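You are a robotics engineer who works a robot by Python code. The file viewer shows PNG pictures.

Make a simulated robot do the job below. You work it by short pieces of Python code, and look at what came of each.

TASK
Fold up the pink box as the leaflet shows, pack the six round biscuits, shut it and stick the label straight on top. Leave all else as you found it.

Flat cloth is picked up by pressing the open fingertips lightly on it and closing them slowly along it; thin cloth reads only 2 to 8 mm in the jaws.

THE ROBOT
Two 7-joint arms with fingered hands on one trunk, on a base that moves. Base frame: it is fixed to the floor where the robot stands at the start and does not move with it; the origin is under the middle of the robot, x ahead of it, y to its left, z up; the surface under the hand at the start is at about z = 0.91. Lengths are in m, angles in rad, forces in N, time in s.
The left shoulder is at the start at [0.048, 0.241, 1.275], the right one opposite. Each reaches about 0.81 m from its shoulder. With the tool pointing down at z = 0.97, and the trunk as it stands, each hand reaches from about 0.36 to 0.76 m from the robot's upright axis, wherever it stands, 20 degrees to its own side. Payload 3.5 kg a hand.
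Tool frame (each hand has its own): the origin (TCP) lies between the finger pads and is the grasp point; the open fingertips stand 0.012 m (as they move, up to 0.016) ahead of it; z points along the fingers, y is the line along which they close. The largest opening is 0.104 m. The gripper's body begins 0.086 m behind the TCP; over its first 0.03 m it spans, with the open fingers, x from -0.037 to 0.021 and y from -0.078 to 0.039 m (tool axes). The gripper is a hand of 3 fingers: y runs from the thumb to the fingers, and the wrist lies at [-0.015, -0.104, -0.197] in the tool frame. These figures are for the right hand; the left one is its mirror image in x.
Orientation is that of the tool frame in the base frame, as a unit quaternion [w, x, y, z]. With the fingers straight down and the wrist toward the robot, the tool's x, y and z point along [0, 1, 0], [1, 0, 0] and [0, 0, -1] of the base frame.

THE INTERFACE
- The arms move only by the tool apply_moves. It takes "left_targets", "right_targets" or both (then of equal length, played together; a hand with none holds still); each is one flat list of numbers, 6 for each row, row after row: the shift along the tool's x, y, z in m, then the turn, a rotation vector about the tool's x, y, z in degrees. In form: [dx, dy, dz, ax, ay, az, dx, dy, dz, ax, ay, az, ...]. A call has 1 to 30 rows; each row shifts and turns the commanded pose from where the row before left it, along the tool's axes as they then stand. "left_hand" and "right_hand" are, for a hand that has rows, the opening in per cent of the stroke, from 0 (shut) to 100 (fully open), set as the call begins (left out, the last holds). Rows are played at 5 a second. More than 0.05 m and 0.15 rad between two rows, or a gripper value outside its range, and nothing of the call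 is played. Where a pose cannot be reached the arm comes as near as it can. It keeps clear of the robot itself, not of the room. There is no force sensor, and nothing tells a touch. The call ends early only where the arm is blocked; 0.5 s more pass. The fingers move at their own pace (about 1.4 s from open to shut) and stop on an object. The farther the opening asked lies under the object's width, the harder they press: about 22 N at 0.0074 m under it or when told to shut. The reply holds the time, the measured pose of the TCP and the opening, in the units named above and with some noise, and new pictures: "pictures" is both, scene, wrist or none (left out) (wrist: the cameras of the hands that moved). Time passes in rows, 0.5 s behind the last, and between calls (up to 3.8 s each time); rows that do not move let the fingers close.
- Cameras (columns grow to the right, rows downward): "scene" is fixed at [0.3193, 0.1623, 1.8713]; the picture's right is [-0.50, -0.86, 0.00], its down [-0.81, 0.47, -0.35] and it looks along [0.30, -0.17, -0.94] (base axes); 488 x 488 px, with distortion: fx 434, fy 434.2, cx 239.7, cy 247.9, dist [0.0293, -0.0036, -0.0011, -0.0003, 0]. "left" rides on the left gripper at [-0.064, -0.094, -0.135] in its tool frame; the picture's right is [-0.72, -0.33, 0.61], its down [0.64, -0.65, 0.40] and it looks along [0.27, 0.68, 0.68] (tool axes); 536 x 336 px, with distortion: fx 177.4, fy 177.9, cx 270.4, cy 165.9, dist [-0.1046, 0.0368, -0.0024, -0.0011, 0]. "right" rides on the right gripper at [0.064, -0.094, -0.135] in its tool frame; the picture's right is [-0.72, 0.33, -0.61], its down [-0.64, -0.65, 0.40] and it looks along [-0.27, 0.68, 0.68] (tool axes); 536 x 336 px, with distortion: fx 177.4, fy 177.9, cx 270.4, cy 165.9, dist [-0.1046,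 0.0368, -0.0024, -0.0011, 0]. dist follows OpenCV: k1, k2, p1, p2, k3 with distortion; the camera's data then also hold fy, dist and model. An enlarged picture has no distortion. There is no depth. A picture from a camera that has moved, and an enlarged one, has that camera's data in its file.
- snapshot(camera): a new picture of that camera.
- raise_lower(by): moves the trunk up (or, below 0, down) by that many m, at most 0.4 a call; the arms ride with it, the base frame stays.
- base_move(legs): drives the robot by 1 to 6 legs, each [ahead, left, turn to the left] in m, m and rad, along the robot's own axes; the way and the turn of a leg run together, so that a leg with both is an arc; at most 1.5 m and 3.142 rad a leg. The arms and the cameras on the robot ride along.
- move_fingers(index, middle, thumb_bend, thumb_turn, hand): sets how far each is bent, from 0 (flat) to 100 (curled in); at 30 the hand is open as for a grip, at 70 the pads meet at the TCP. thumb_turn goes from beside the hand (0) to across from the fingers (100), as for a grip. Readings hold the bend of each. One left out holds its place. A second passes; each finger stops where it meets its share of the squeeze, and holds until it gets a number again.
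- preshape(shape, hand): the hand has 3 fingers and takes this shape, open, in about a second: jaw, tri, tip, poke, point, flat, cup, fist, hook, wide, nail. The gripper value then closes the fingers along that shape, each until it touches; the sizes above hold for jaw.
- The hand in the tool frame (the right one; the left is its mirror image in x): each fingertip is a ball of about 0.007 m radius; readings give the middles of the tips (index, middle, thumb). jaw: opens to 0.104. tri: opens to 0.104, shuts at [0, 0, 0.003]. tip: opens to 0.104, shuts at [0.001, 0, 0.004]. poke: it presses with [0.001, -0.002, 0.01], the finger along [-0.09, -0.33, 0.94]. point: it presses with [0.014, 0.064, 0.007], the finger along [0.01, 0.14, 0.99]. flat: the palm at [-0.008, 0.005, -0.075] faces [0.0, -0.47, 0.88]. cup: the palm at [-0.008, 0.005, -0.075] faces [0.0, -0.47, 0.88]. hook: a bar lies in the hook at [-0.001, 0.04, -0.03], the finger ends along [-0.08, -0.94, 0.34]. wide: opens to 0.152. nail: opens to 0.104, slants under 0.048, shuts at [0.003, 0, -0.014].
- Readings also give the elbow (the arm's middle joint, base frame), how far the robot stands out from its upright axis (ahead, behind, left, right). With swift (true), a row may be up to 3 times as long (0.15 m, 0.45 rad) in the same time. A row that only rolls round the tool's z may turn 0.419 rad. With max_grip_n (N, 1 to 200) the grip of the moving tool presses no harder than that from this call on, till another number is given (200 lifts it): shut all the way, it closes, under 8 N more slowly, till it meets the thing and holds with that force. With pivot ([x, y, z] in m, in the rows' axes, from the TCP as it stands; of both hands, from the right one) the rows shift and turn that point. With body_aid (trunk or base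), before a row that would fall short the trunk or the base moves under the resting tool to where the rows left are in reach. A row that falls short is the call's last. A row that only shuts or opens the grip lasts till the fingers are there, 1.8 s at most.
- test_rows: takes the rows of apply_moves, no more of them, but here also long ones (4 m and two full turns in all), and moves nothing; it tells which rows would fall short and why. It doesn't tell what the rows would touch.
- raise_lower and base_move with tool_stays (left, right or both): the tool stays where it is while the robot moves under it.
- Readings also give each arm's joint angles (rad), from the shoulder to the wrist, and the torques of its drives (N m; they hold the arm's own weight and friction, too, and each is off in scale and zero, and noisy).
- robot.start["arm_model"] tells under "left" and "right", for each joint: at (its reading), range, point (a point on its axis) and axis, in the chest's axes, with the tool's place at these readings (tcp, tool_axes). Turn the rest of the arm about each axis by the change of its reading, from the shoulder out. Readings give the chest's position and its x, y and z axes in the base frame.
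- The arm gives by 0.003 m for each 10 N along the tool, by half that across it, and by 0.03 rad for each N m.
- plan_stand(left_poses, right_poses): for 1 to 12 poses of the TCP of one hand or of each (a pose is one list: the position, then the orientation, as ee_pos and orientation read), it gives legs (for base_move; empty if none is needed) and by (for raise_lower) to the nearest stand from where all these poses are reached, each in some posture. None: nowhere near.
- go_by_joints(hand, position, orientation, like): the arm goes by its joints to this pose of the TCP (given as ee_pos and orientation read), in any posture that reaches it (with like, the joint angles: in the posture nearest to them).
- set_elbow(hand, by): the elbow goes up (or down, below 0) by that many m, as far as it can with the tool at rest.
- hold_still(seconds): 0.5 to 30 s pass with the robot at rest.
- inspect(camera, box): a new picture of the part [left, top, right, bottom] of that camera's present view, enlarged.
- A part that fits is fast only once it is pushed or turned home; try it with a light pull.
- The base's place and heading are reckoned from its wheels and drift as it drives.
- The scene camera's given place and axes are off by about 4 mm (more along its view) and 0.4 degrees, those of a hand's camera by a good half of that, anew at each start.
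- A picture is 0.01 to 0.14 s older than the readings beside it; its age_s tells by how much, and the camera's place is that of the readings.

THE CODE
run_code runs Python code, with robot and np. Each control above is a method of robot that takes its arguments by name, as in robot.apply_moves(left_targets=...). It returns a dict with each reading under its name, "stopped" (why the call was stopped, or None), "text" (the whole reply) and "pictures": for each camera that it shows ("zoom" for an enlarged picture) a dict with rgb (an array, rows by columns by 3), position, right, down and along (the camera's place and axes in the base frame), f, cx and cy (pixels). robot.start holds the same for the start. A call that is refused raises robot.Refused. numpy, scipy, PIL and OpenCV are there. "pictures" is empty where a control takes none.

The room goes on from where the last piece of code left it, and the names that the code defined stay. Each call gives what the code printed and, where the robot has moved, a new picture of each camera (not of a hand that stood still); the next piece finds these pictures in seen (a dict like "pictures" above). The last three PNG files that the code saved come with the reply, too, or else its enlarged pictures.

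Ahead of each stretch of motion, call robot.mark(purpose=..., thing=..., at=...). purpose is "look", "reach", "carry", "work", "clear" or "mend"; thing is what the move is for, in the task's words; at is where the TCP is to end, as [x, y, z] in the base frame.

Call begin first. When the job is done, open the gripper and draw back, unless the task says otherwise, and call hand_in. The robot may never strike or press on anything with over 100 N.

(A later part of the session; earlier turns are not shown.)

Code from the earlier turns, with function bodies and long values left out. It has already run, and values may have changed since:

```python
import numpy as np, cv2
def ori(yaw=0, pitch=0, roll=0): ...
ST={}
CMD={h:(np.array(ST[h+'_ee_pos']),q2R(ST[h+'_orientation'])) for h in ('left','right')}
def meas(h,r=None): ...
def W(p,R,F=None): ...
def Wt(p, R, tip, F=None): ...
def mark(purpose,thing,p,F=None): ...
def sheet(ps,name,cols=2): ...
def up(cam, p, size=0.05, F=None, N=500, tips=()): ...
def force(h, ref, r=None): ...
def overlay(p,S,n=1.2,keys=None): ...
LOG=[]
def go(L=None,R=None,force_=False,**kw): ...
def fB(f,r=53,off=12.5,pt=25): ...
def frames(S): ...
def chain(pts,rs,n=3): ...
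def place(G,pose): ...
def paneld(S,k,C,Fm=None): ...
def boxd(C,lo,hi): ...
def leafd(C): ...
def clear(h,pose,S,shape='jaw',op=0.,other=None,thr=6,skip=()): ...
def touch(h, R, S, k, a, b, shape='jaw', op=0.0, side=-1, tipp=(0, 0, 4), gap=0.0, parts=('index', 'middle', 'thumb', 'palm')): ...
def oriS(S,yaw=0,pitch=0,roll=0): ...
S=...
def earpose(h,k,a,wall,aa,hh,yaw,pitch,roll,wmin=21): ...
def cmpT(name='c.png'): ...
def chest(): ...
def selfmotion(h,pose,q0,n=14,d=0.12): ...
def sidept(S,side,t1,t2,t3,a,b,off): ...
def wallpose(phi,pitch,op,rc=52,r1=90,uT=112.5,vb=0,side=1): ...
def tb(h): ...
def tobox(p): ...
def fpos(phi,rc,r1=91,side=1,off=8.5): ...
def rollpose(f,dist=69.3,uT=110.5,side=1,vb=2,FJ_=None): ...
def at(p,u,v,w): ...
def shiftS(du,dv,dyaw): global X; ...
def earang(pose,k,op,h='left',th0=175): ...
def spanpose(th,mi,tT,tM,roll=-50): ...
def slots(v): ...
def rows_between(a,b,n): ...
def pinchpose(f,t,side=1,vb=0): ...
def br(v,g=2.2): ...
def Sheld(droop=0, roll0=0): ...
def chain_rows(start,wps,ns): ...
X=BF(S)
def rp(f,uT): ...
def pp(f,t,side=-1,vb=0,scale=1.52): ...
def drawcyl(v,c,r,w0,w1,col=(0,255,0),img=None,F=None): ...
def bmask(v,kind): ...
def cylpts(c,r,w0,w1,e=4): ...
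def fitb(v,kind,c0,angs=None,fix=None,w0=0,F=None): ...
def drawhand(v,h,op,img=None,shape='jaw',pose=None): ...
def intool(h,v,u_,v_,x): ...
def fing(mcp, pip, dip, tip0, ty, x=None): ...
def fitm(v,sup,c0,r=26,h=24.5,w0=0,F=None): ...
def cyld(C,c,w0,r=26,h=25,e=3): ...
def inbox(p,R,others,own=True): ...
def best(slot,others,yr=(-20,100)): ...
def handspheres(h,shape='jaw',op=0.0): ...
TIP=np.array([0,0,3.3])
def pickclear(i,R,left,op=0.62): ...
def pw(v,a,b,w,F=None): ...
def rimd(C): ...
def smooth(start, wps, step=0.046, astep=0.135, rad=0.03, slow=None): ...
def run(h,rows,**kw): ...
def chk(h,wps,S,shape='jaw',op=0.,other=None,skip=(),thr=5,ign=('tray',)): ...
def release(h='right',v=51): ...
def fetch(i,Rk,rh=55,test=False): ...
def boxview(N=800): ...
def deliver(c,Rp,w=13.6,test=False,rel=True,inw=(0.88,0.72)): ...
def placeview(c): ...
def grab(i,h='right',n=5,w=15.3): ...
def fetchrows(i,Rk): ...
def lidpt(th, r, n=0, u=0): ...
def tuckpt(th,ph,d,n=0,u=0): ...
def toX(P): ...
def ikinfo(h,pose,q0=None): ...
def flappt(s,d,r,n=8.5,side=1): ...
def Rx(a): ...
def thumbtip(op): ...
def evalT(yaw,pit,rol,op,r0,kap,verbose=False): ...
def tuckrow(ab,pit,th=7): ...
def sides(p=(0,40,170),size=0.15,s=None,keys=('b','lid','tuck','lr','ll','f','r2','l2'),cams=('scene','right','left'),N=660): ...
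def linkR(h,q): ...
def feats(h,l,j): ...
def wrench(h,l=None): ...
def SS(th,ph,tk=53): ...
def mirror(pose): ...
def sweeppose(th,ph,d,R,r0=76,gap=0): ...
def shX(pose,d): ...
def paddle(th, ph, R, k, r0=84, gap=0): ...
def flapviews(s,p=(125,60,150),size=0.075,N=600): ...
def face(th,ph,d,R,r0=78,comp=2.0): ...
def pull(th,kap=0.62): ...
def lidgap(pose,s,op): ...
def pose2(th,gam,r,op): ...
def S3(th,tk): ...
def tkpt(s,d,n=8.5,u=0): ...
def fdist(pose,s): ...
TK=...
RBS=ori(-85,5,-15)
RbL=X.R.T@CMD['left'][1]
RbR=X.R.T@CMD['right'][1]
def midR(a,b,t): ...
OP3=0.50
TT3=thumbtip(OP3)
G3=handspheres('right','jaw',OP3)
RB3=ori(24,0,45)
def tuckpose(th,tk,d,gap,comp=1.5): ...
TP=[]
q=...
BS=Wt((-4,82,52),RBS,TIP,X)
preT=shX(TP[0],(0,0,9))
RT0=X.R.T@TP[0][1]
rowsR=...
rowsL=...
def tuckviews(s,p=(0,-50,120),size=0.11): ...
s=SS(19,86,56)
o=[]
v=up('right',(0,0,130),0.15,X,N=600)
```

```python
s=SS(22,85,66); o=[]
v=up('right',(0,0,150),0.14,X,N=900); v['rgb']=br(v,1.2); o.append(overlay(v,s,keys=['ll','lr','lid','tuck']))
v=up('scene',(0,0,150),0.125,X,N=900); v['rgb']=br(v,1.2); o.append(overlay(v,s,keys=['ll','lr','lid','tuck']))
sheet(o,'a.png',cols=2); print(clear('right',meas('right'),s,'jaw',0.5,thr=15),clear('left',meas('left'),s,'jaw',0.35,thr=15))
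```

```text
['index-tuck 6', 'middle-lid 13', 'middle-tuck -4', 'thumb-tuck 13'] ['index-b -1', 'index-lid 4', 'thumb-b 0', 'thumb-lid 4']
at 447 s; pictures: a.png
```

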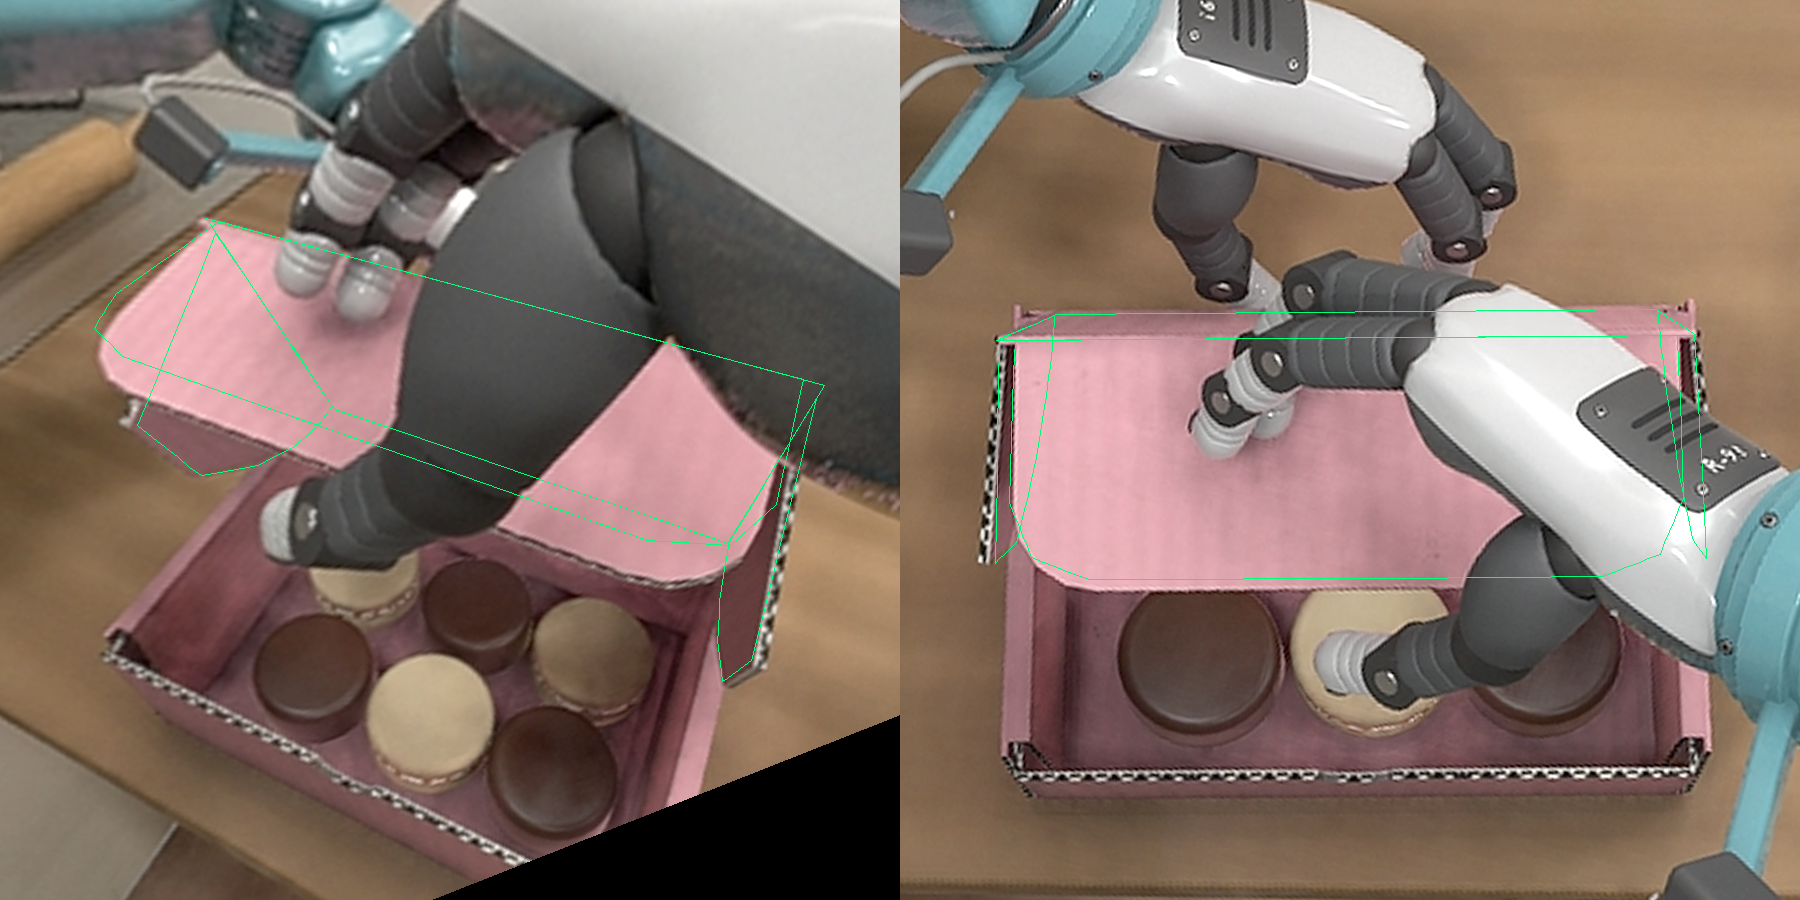

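```python
HINGE=toX((frames(S)['lid']@np.array([0,142,0,1.]))[:3]); print(HINGE)
MT=np.array([-11.3,7.3+52*0.5,4.3])
Rc=X.R.T@CMD['right'][1]; m0=X.b(CMD['right'][0])*1000+Rc@MT; print(m0)
def arc(m,da): return HINGE*[0,1,1]+Rx(da)@(m-HINGE*[0,1,1])
rr=[Wt(arc(m0,da),Rc,MT,X) for da in (3,7,12,17)]
print([np.round(X.b(a[0])*1000).tolist() for a in rr]); REF=dict(LOG[-1])
mark('work','lid',X.b(rr[-1][0])*1000,X)
run('right',rr); print(tb('right'),force('right',REF))
def tuckviews(s,p=(0,-30,130),size=0.14):
    o=[]
    v=up('right',p,size,X,N=800); v['rgb']=br(v,1.2); o.append(overlay(v,s,keys=['ll','lr','lid','tuck','f']))
    v=up('scene',(0,-15,110),0.135,X,N=800); v['rgb']=br(v,1.2); o.append(overlay(v,s,keys=['ll','lr','lid','tuck','f']))
    sheet(o,'a.png',cols=2)
tuckviews(SS(39,87,70))
```

```text
[ 0.     67.9509 74.1087]
[-20.4997  -5.7067 201.4546]
[[-11.0, -47.0, 198.0], [-11.0, -55.0, 192.0], [-11.0, -65.0, 184.0], [-11.0, -74.0, 175.0]]
right cmd [  59.2 -141.7  175.1] tcp [  59.  -143.5  178.6] fk [  58.8 -142.3  180.4] rot [ 0.  -0.   0.1] w 0.0519 [50.0, 51.0, 51.0, 100.0] 
   tips [[38.0, -118.1, 188.2], [50.6, -110.4, 178.8], [71.4, -173.4, 167.2]] 
   q [1.688, 0.841, -2.196, 2.41, -0.202, -0.55, 2.327] elb [ 491. -222.  412.]
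[[-32.3, -50.0, 188.2], [-19.5, -42.6, 178.8], [0.2, -105.9, 167.2]] [-6.   1.9 -4.7]
at 448 s; pictures: scene, right, a.png
```

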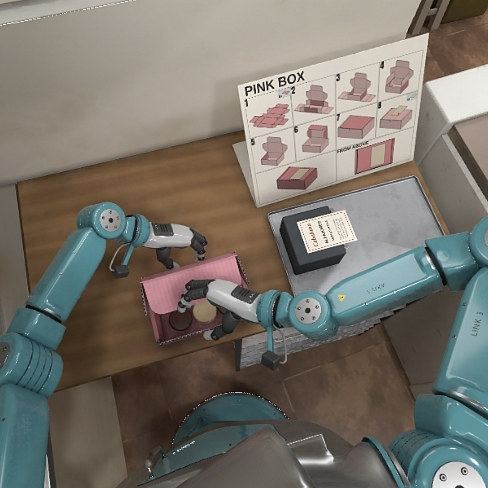

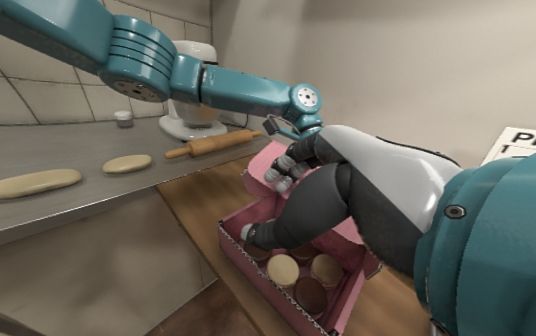

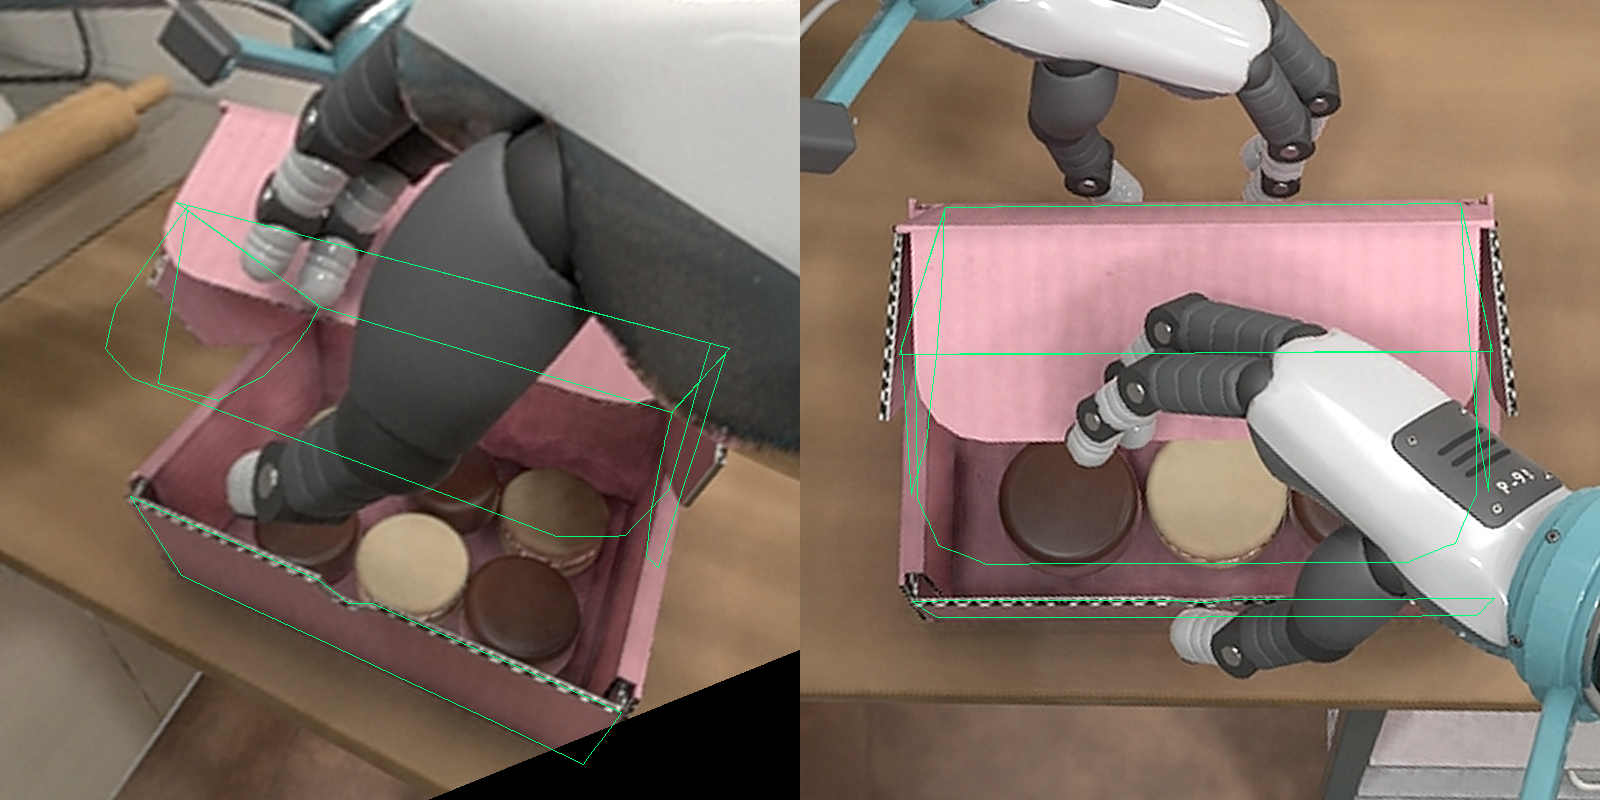

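```python
RT=ori(24,12,55); OP2=0.35; TT2=thumbtip(OP2)
def Tpose(th,r,gam,uu,gap=-1):
    s=SS(th,94,55); R=Rx(gam)@RT
    for d in np.arange(15,62,0.25):
        P=flappt(s,d,r,7); P[0]=uu; pose=Wt(P,R,TT2,X)
        if lidgap(pose,s,OP2)[0]<=gap: break
    return pose,d
TL=[(22,100,22,108,6),(22,100,22,95,5),(27,97,25,95,2),(33,94,28,95,0),(39,91,30,95,-1),(45,89,32,95,-1),(51,90,31,96,-1.5),(57,94,27,98,-2),(62,99,22,100,-2),(67,104,17,102,-2)]
TPs=[]
for th,r,gam,uu,gp in TL:
    pose,d=Tpose(th,r,gam,uu,gp); TPs.append(pose); 
    print(th,'d',d,'thumb',np.round(X.b(pose[0]+pose[1]@TT2/1000)*1000),'fing',np.round(lidgap(pose,SS(th,94),OP2)),clear('right',pose,SS(th,90,55),'jaw',OP2,thr=12))
```

```text
22 d 27.0 thumb [108.   4. 156.] fing [  6.  85. 115.] ['index-lid 6', 'index-lr 10', 'thumb-lr 6']
22 d 28.0 thumb [ 95.   3. 155.] fing [  5.  72. 115.] ['index-lid 5', 'middle-lid 11', 'thumb-lr -7']
27 d 31.5 thumb [ 95.  -6. 145.] fing [  2.  72. 110.] ['index-lid 2', 'middle-lid 8', 'thumb-lr -7']
33 d 34.25 thumb [ 95. -13. 133.] fing [ -0.  72. 105.] ['index-lid -0', 'middle-lid 5', 'thumb-lr -7']
39 d 35.75 thumb [ 95. -18. 121.] fing [-1. 72. 99.] ['index-lid -1', 'middle-lid 3', 'middle-lr 12', 'thumb-lr -7']
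45 d 36.25 thumb [ 95. -22. 110.] fing [-1. 72. 94.] ['index-lid -1', 'middle-lid 2', 'middle-lr 11', 'thumb-lr -7']
51 d 37.0 thumb [ 96. -27. 101.] fing [-2. 73. 89.] ['index-lid -2', 'middle-lid -0', 'middle-lr 9', 'thumb-lr -6']
57 d 35.25 thumb [ 98. -31.  94.] fing [-2. 82. 70.] ['index-lid -1', 'middle-lid -2', 'middle-lr 6', 'thumb-lr -4', 'thumb-r2 10']
62 d 30.5 thumb [100. -35.  92.] fing [-2. 84. 68.] ['index-lid 2', 'middle-lid -2', 'middle-lr 4', 'thumb-lr -2', 'thumb-r1 11', 'thumb-r2 8', 'thumb-r3 11']
67 d 24.5 thumb [102. -39.  91.] fing [-2. 86. 67.] ['index-lid 4', 'middle-lid -2', 'middle-lr 3', 'thumb-fr 11', 'thumb-lr -0', 'thumb-r1 9', 'thumb-r2 6', 'thumb-r3 10']
at 448 s; pictures: none, as the robot has not moved
```

```python
OP2=0.38; TT2=thumbtip(OP2)
TL=[(22,100,22,110,7),(22,100,22,96,5),(27,97,25,95.5,2),(33,94,28,95.5,0),(39,92,30,95.5,-1),(45,91,31,95.5,-1),(51,93,29,96,-1.5),(57,98,24,98,-2),(62,103,19,100,-2),(66,107,14,102,-2)]
TPs=[]
for th,r,gam,uu,gp in TL:
    pose,d=Tpose(th,r,gam,uu,gp); TPs.append(pose); 
    print(th,'d',d,'thumb',np.round(X.b(pose[0]+pose[1]@TT2/1000)*1000),'fing',np.round(lidgap(pose,SS(th,94),OP2)),[c for c in clear('right',pose,SS(th,90,55),'jaw',OP2,thr=10) if 'lid' not in c and 'thumb-lr' not in c])
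Rc=X.R.T@CMD['right'][1]; RbL=X.R.T@CMD['left'][1]; R0T=X.R.T@TPs[0][1]; R0L=X.R.T@mirror(TPs[0])[1]
rowsR=smooth(CMD['right'],[shX(CMD['right'],(22,-8,38)),W((118,-68,218),midR(Rc,R0T,0.6),X),shX(TPs[0],(34,-6,12)),TPs[0]],rad=0.022,step=0.04,slow=(0.005,0.016))
rowsL=smooth(CMD['left'],[shX(CMD['left'],(-3,14,18)),W((-70,105,125),midR(RbL,R0L,0.35),X),mirror(shX(TPs[0],(30,22,4))),mirror(TPs[0])],rad=0.02,step=0.04,astep=0.145,slow=(0.005,0.016))
print(len(rowsL),len(rowsR)); s=SS(22,82,56)
b1=chk('right',rowsR,s,'jaw',OP2,thr=2); print('--'); b2=chk('left',rowsL,s,'jaw',OP2,thr=2)
n=max(len(rowsL),len(rowsR)); go(L=rowsL+[rowsL[-1]]*(n-len(rowsL))+[mirror(a) for a in TPs[1:]],R=rowsR+[rowsR[-1]]*(n-len(rowsR))+TPs[1:],test=True,step=0.05,astep=0.15);
```

```text
22 d 28.75 thumb [110.   2. 155.] fing [  7.  85. 116.] []
22 d 30.75 thumb [ 96.   1. 154.] fing [  5.  71. 116.] []
27 d 34.25 thumb [ 96.  -8. 144.] fing [  2.  71. 111.] []
33 d 37.0 thumb [ 96. -16. 132.] fing [ -0.  71. 105.] []
39 d 38.75 thumb [ 96. -21. 120.] fing [ -1.  71. 100.] []
45 d 39.25 thumb [ 96. -25. 110.] fing [-1. 71. 95.] []
51 d 39.75 thumb [ 96. -31. 101.] fing [-2. 71. 90.] ['middle-lr 9']
57 d 36.75 thumb [ 98. -36.  95.] fing [-2. 81. 71.] ['middle-lr 7']
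62 d 31.25 thumb [100. -39.  94.] fing [-2. 83. 68.] ['middle-lr 5', 'thumb-r2 9']
66 d 25.5 thumb [102. -41.  93.] fing [-2. 85. 67.] ['middle-lr 4', 'thumb-r2 8']
10 8
[ -5. -76. 185.] ['index-tuck -7', 'middle-tuck -6']
[  2. -78. 196.] ['index-tuck -3', 'middle-tuck -7']
[  9. -80. 206.] ['middle-tuck -8']
[ 21. -79. 209.] ['middle-tuck -7']
[ 33. -78. 212.] ['middle-tuck -6']
[ 45. -78. 215.] ['middle-tuck -6']
[ 57. -76. 215.] ['middle-tuck -7']
[ 70. -74. 216.] ['middle-tuck -6']
[ 82. -73. 216.] ['middle-tuck -4']
[ 94. -69. 216.] ['middle-tuck -2']
--
19 rows: every row is in reach
left fingertips at the last pose, as now bent (base frame): [[0.573, 0.195, 1.032], [0.585, 0.2, 1.02], [0.542, 0.227, 1.007]]
right fingertips at the last pose, as now bent (base frame): [[0.543, 0.046, 1.036], [0.55, 0.035, 1.025], [0.486, 0.029, 1.005]]
at 448 s; pictures: scene
```

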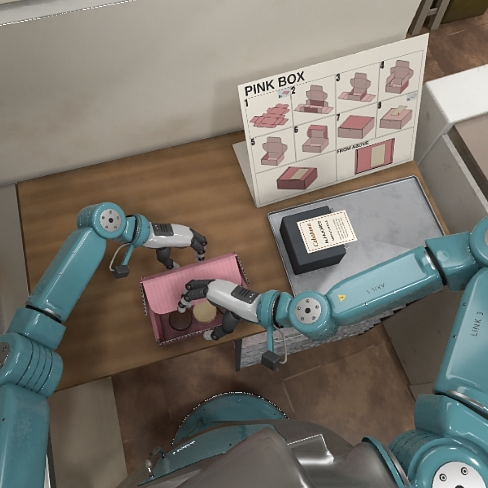

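```python
rowsR=smooth(CMD['right'],[shX(CMD['right'],(10,2,52)),W((118,-66,232),midR(Rc,R0T,0.6),X),shX(TPs[0],(36,-6,14)),TPs[0]],rad=0.018,step=0.04,slow=(0.005,0.016))
print(len(rowsR)); chk('right',rowsR,s,'jaw',0.5,thr=2)
mark('mend','side flaps of the lid',X.b(TPs[0][0])*1000,X)
go(L=rowsL,R=rowsR,step=0.05,astep=0.15); print(tb('left'),tb('right'))
flapviews(SS(22,82,56),p=(95,15,115),size=0.08)
```

```text
9
[ -9. -74. 187.] ['index-tuck -8', 'middle-tuck -8']
[ -7. -73. 199.] ['index-tuck -7', 'middle-tuck -8']
[ -5. -73. 211.] ['index-tuck -1', 'middle-tuck -7']
[  5. -72. 217.] ['middle-tuck -4']
left cmd [-32.8 -46.6 171.2] tcp [-30.8 -46.4 171. ] fk [-32.7 -46.4 171. ] rot [ 0.1  0.1 -0. ] w 0.0359 [56.0, 56.0, 56.0, 100.0] 
   tips [[-15.4, -31.5, 185.8], [-22.4, -19.6, 176.1], [-38.2, -65.9, 155.2]] 
   q [0.518, 0.913, -0.838, 1.977, 1.89, -0.305, -0.321] elb [-425. -324.  245.]
right cmd [170.8 -43.  171.2] tcp [168.9 -44.  175.8] fk [167.9 -42.9 174.6] rot [-0.1  0.1  0.1] w 0.0515 [50.0, 50.0, 51.0, 100.0] 
   tips [[148.9, -23.4, 194.6], [156.7, -12.4, 184.1], [180.5, -69.7, 156.2]] 
   q [1.147, 1.134, -1.607, 1.883, 0.229, 0.356, 1.562] elb [ 544. -303.  343.]
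[[-84.1, 37.5, 185.8], [-90.9, 49.5, 176.1], [-107.6, 3.5, 155.2]] [[80.3, 42.7, 194.6], [88.3, 53.6, 184.1], [111.1, -4.2, 156.2]]
at 451 s; pictures: scene, right, left, a.png, b.png
```

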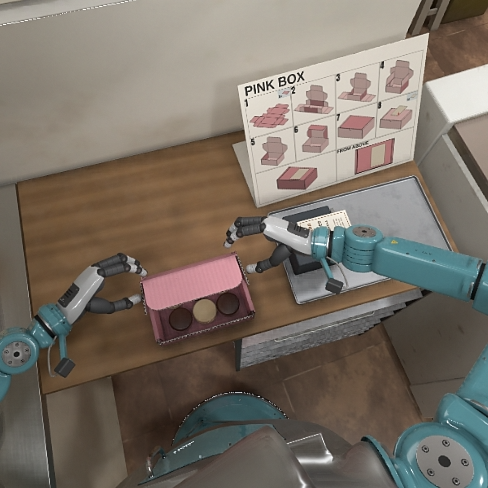

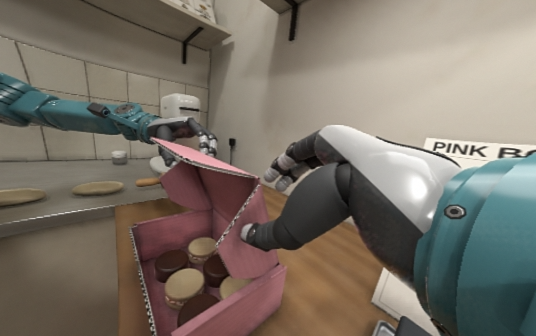

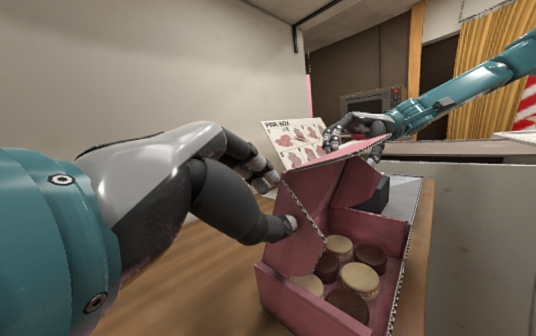

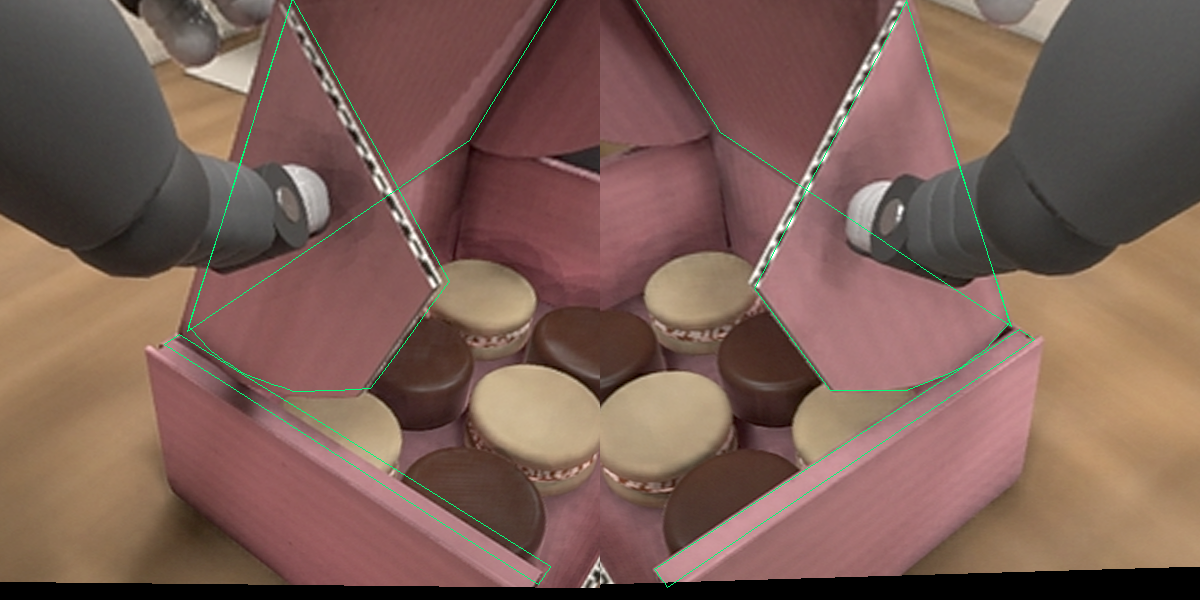

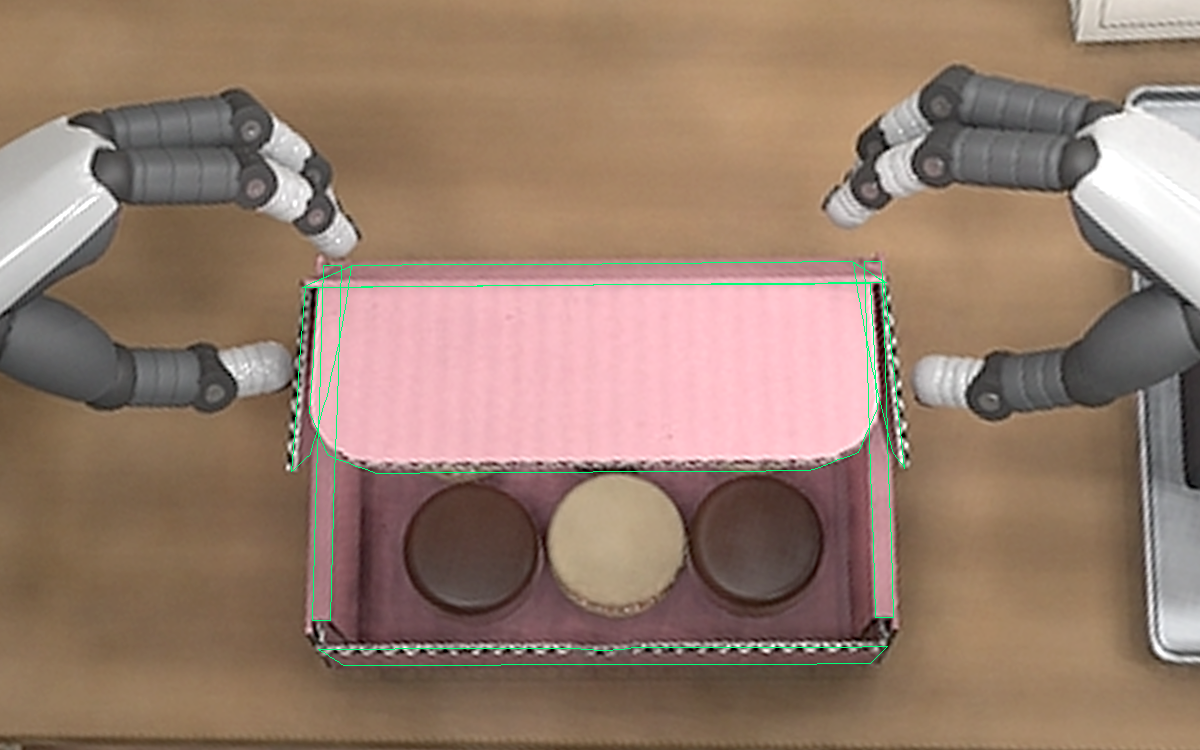

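```python
def LR(poses): return dict(L=[shX(mirror(a),(-0.8,0,-0.5)) for a in poses],R=[shX(a,(0,0,-2.5)) for a in poses])
half=((TPs[0][0]+TPs[1][0])/2,TPs[1][1])
mark('work','lid',X.b(TPs[6][0])*1000,X)
go(**LR([half]+TPs[1:7]),step=0.03,astep=0.15,rh=38,lh=26); print(tb('left'),tb('right'))
flapviews(SS(51,94,56),p=(95,-10,100),size=0.085)
```

```text
left cmd [-19.  -81.5 118.6] tcp [-18.5 -82.5 118.5] fk [-19.6 -82.  118.3] rot [ 0.2  0.1 -0. ] w 0.0371 [54.0, 55.0, 57.0, 100.0] 
   tips [[-1.7, -68.0, 135.9], [-9.7, -55.5, 127.3], [-26.6, -100.5, 98.9]] 
   q [0.204, 0.782, -0.67, 1.969, 1.97, -0.319, -0.756] elb [-400. -374.  191.]
right cmd [157.4 -78.4 116.6] tcp [156.9 -78.5 120.1] fk [156.4 -78.  118.7] rot [-0.1  0.   0.3] w 0.0404 [55.0, 55.0, 55.0, 100.0] 
   tips [[140.1, -64.1, 137.6], [149.3, -52.8, 129.0], [165.7, -96.0, 102.6]] 
   q [0.749, 1.096, -1.361, 1.881, 0.309, 0.382, 1.169] elb [ 536. -329.  292.]
[[-71.1, 0.7, 135.9], [-78.8, 13.4, 127.3], [-96.5, -31.3, 98.9]] [[70.8, 2.2, 137.6], [80.1, 13.3, 129.0], [95.8, -30.1, 102.6]]
at 453 s; pictures: scene, right, left, a.png, b.png
```

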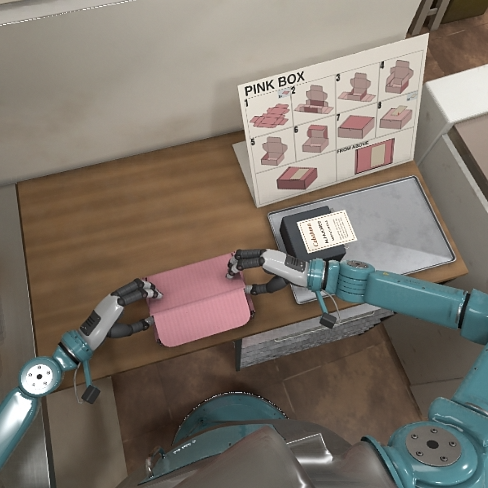

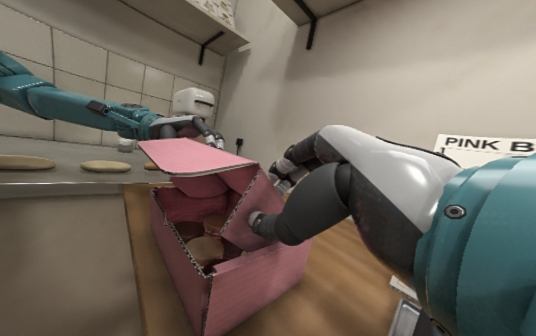

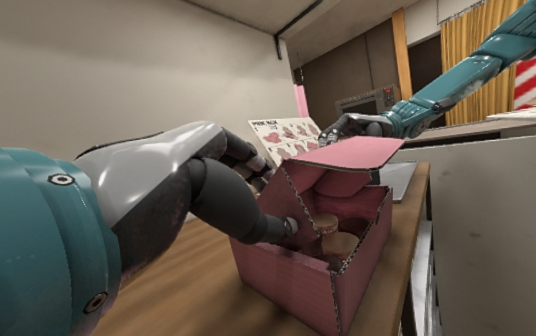

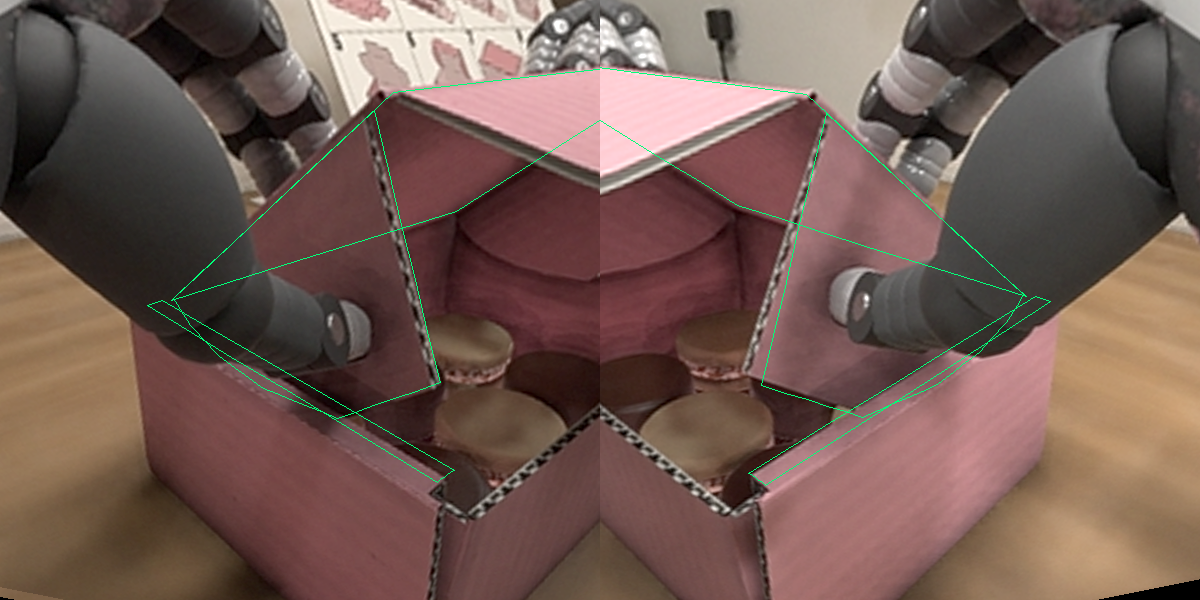

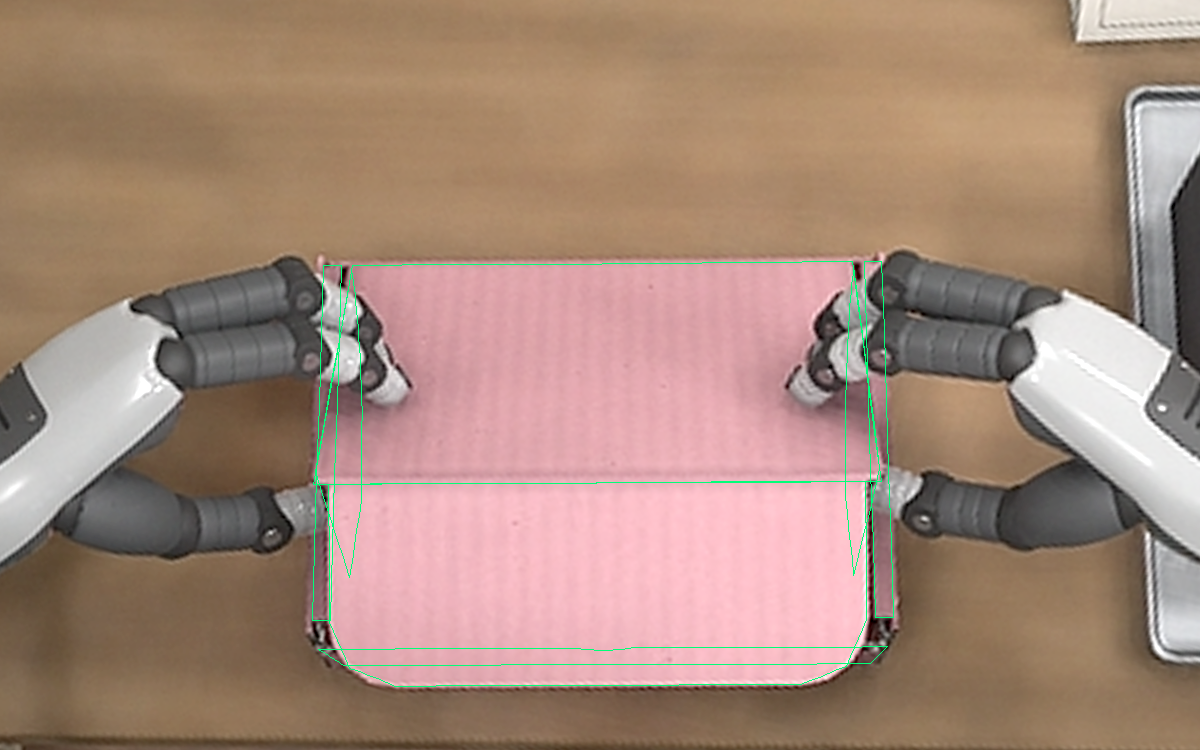

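```python
ex=[]
for th,r,gam,uu,gp in [(57,98,24,97,-2),(62,103,19,99,-2.5),(66.5,107,14,101,-3),(70.5,110,8,102,-3)]:
    pose,d=Tpose(th,r,gam,uu,gp); ex.append(pose)
    print(th,'d',d,'thumb',np.round(X.b(pose[0]+pose[1]@TT2/1000)*1000),'fing',np.round(lidgap(pose,SS(th,94),OP2)),[c for c in clear('right',pose,SS(th,90,56),'jaw',OP2,thr=10) if 'lid' not in c and 'thumb-lr' not in c])
mark('work','lid',X.b(ex[-1][0])*1000,X)
go(L=[shX(mirror(a),(-0.5,0,0.5)) for a in ex],R=[shX(a,(0,0,-2)) for a in ex],step=0.03,astep=0.15); print(tb('left'),tb('right'))
flapviews(SS(70,90,56),p=(95,-25,90),size=0.085)
```

```text
57 d 36.75 thumb [ 97. -36.  95.] fing [-2. 80. 71.] ['middle-lr 8']
62 d 31.75 thumb [ 99. -39.  93.] fing [-3. 82. 68.] ['middle-lr 6', 'thumb-r2 9']
66.5 d 26.0 thumb [101. -42.  92.] fing [-3. 84. 66.] ['middle-lr 4', 'thumb-r1 10', 'thumb-r2 7']
70.5 d 18.5 thumb [102. -43.  92.] fing [-3. 85. 64.] ['middle-lr 3', 'thumb-r2 7']
left cmd [-24.5 -88.6 103.3] tcp [-23.6 -88.8 105.4] fk [-24.8 -88.4 104.1] rot [-0.2 -0.3 -0.2] w 0.0399 [54.0, 55.0, 55.0, 100.0] 
   tips [[-7.0, -69.0, 116.5], [-14.8, -60.5, 103.8], [-30.8, -112.9, 94.9]] 
   q [0.464, 0.916, -0.97, 1.941, 1.932, -0.274, -0.258] elb [-429. -337.  234.]
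right cmd [163.5 -85.3 100.8] tcp [163.  -85.7 104.1] fk [162.8 -85.5 103.4] rot [ 0.4 -0.   0.1] w 0.035 [56.0, 54.0, 57.0, 100.0] 
   tips [[147.8, -67.9, 114.1], [151.5, -57.2, 103.9], [172.4, -108.3, 93.6]] 
   q [1.051, 1.1, -1.693, 1.852, 0.237, 0.349, 1.627] elb [ 537. -305.  324.]
[[-76.4, -0.2, 116.5], [-84.0, 8.5, 103.8], [-101.0, -43.6, 94.9]] [[78.4, -1.8, 114.1], [82.3, 8.9, 103.9], [102.2, -42.6, 93.6]]
at 454 s; pictures: scene, right, left, a.png, b.png
```

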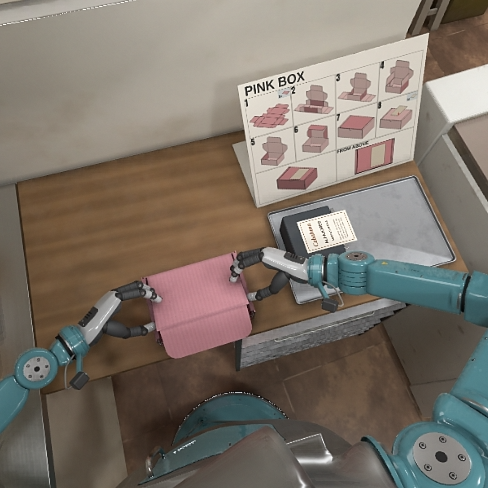

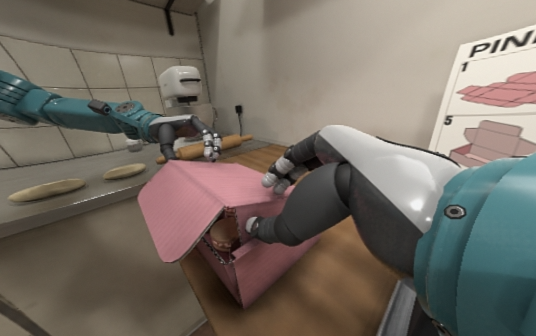

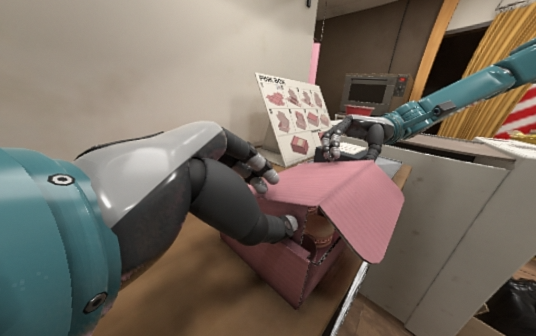

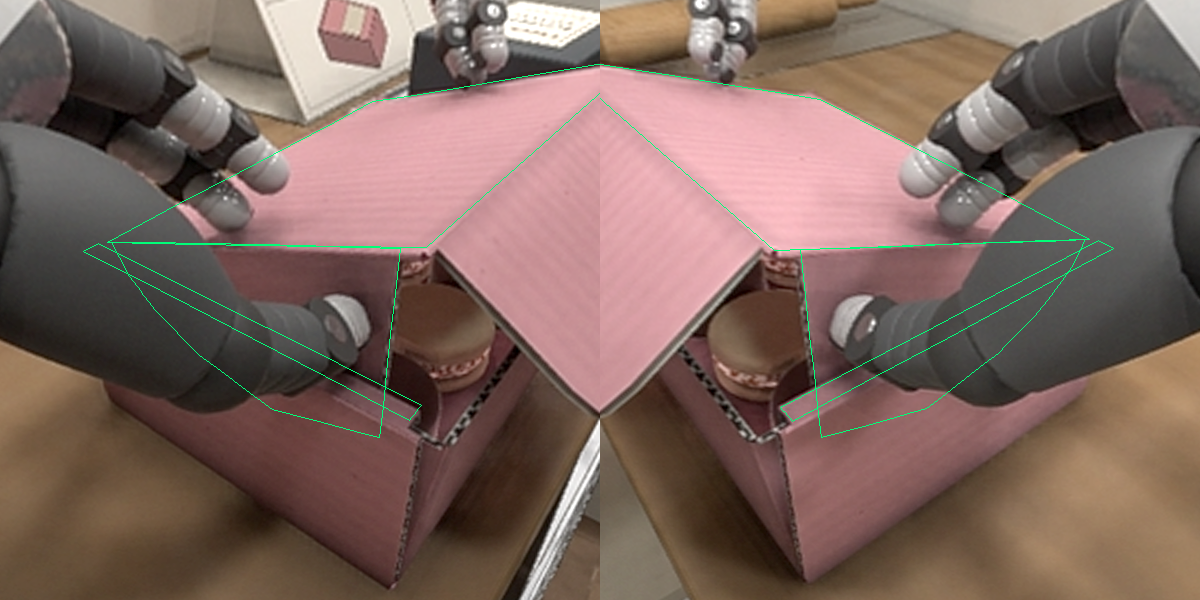

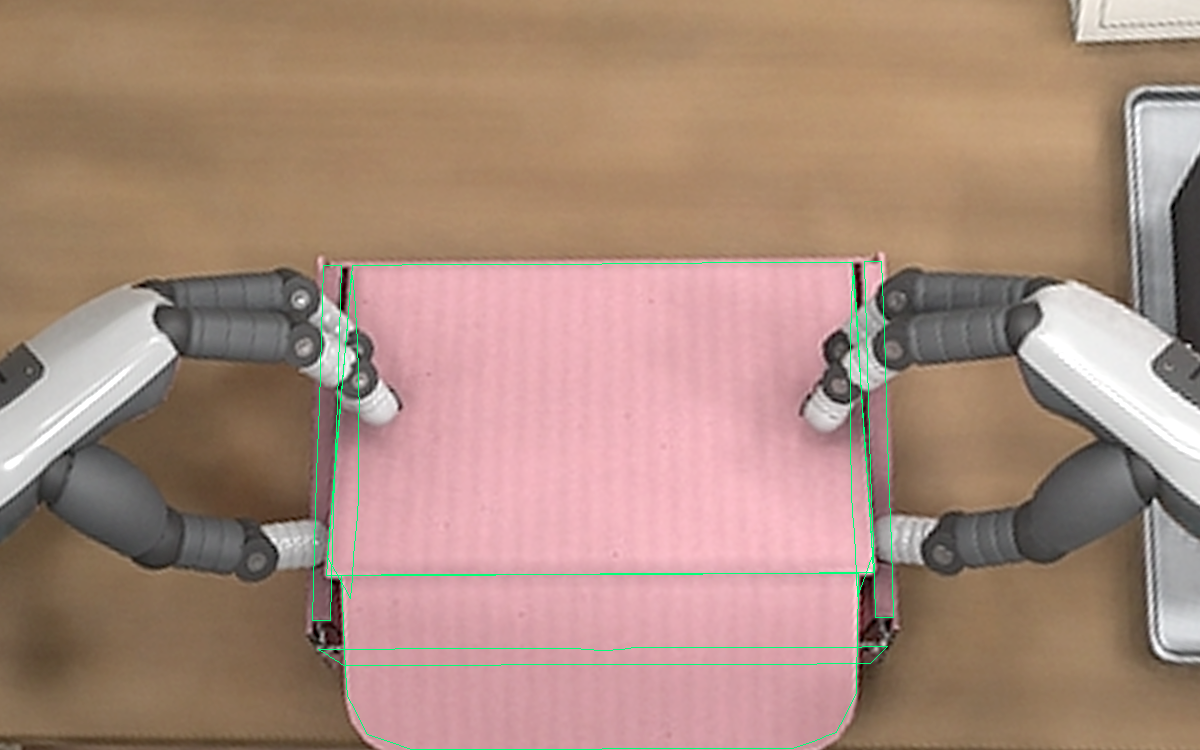

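```python
RbL=X.R.T@CMD['left'][1]; RbR=X.R.T@CMD['right'][1]
preT=shX(TP[0],(0,0,12)); BS=Wt((-4,83,52),RBS,TIP,X)
rowsR=smooth(CMD['right'],[shX(CMD['right'],(8,6,26)),W((122,-4,165),midR(RbR,RT0,0.3),X),W((104,-24,220),midR(RbR,RT0,0.7),X),shX(preT,(18,0,10)),preT],rad=0.02,step=0.036,slow=(0.005,0.02))
rowsL=smooth(CMD['left'],[shX(CMD['left'],(-8,6,26)),W((-118,36,148),midR(RbL,RBS,0.25),X),W((-55,102,114),midR(RbL,RBS,0.75),X),shX(BS,(0,12,14)),BS],rad=0.02,step=0.036,astep=0.145,slow=(0.005,0.012))
print(len(rowsL),len(rowsR)); s=SS(38,89,56)
for h,rows,op in (('right',rowsR,0.5),('left',rowsL,0.38)): print(h,[clear(h,a,s,'jaw',op,thr=2) for a in rows])
mark('reach','tuck of the lid',X.b(preT[0])*1000,X)
go(L=rowsL,R=rowsR,step=0.05,astep=0.15,rh=50); print(tb('left'),tb('right'))
tuckviews(SS(45,89,56))
```

```text
11 8
right [['index-lid -7', 'index-lr -1', 'middle-lid -6', 'middle-lr -7'], [], [], [], [], [], [], []]
left [['index-lid -6', 'index-ll -3', 'middle-lid -4', 'middle-ll -7'], [], [], [], [], [], [], [], [], [], []]
left cmd [63.6 16.2 55.2] tcp [64.7 14.8 57. ] fk [64.5 15.  56.2] rot [-0.1 -0.  -0.1] w 0.0399 [54.0, 55.0, 54.0, 100.0] 
   tips [[92.5, 10.5, 56.9], [91.0, 27.5, 53.3], [37.2, 11.7, 51.7]] 
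   q [1.134, 0.136, -1.21, 0.859, 1.768, -1.164, -0.923] elb [-214. -163.  279.]
right cmd [  58.6 -107.7  205.2] tcp [  58.1 -107.8  207. ] fk [  57.4 -107.4  206.9] rot [0.  0.  0.4] w 0.0509 [50.0, 50.0, 51.0, 100.0] 
   tips [[37.3, -82.6, 216.8], [48.2, -74.1, 206.3], [70.9, -137.6, 194.4]] 
   q [1.796, 0.84, -2.149, 2.335, -0.005, -0.428, 2.253] elb [ 489. -219.  437.]
[[24.4, 77.6, 56.9], [23.3, 94.6, 53.3], [-30.8, 79.8, 51.7]] [[-32.4, -14.5, 216.8], [-21.3, -6.2, 206.3], [0.2, -70.1, 194.4]]
at 457 s; pictures: scene, right, left, a.png
```

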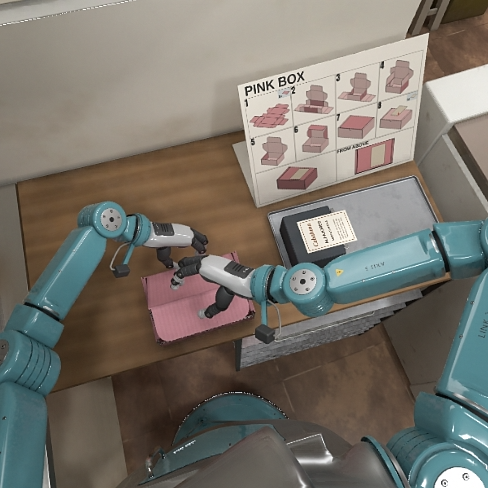

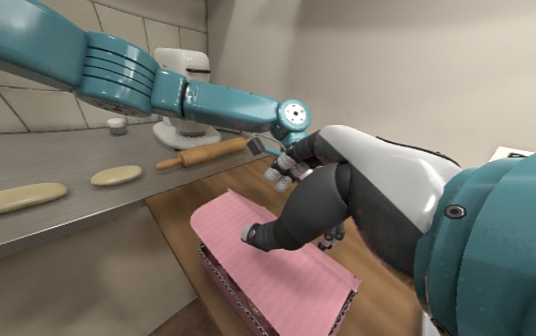

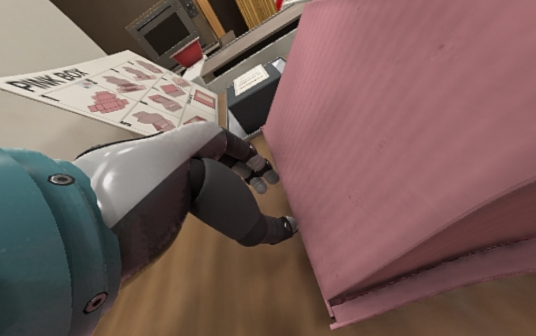

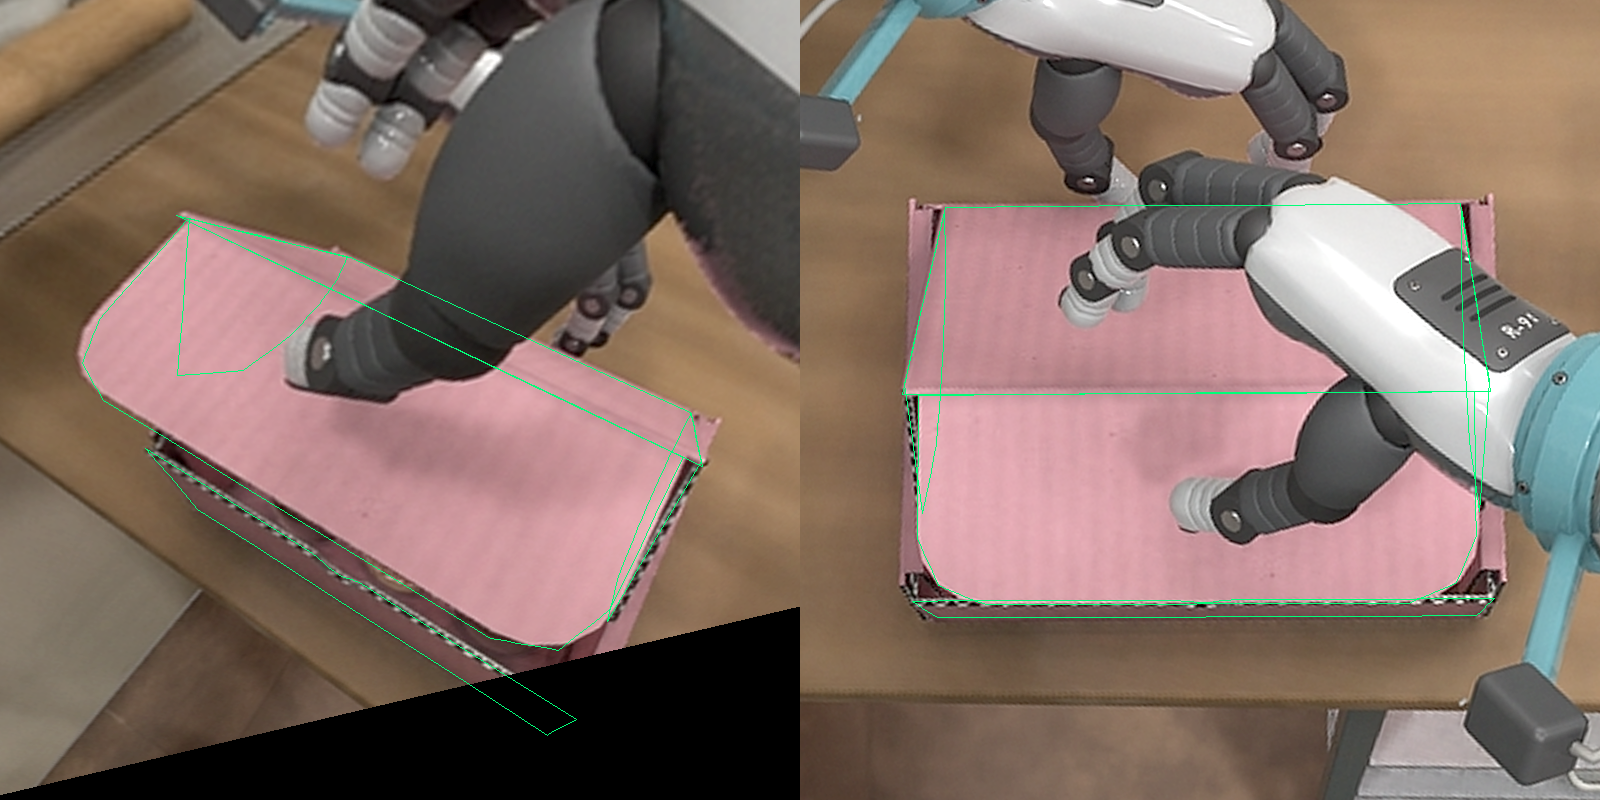

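```python
def tp(th,tk,d,g,cm):
    s=S3(th,tk); pose=Wt(tkpt(s,d,8.5-cm)+[0,1.5*min(1,cm/2),-1.5],Rx(g)@RB3,TT3,X); return pose,round(float(fdist(pose,s)),1)
rr=[]
for a in [(45,56,48,22,0),(47,68,48,27,1),(50,80,48,32,1.5),(52.5,91,47.5,35,2),(54.5,99,47,35,2.5),(57,105,46.5,35,3)]:
    pose,g=tp(*a); rr.append(pose); print(a,g,np.round(X.b(pose[0]+pose[1]@TT3/1000)*1000))
mark('work','tuck of the lid',X.b(rr[-1][0])*1000,X)
run('right',rr); print(tb('right'),tb('left'))
def tuckviews2(s):
    o=[]
    v=up('right',(40,-65,90),0.075,X,N=800); v['rgb']=br(v,1.3); o.append(overlay(v,s,keys=['lid','tuck','f']))
    v=up('scene',(0,-15,90),0.125,X,N=800); v['rgb']=br(v,1.2); o.append(overlay(v,s,keys=['lid','tuck','f']))
    sheet(o,'a.png',cols=2)
tuckviews2(S3(57,105))
```

```text
(45, 56, 48, 22, 0) 10.1 [ -0. -77. 168.]
(47, 68, 48, 27, 1) 5.3 [ -0. -78. 152.]
(50, 80, 48, 32, 1.5) 1.2 [  0. -77. 134.]
(52.5, 91, 47.5, 35, 2) -0.3 [  0. -73. 120.]
(54.5, 99, 47, 35, 2.5) -0.9 [  0. -69. 111.]
(57, 105, 46.5, 35, 3) -1.1 [ -0. -66. 103.]
right cmd [  58.6 -108.9  123. ] tcp [  58.4 -109.6  124.5] fk [  57.9 -109.8  124.3] rot [-0.4 -0.2 -0.1] w 0.0516 [50.0, 50.0, 50.0, 100.0] 
   tips [[37.8, -88.2, 141.4], [48.8, -77.1, 133.7], [71.2, -135.4, 104.5]] 
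   q [1.306, 0.848, -2.035, 2.232, -0.686, -0.595, 2.279] elb [ 488. -234.  333.]
[[-31.9, -20.2, 141.4], [-20.7, -9.2, 133.7], [0.6, -67.9, 104.5]] [[24.7, 77.9, 57.0], [23.5, 94.9, 53.3], [-30.5, 79.9, 51.7]]
at 459 s; pictures: scene, right, a.png
```

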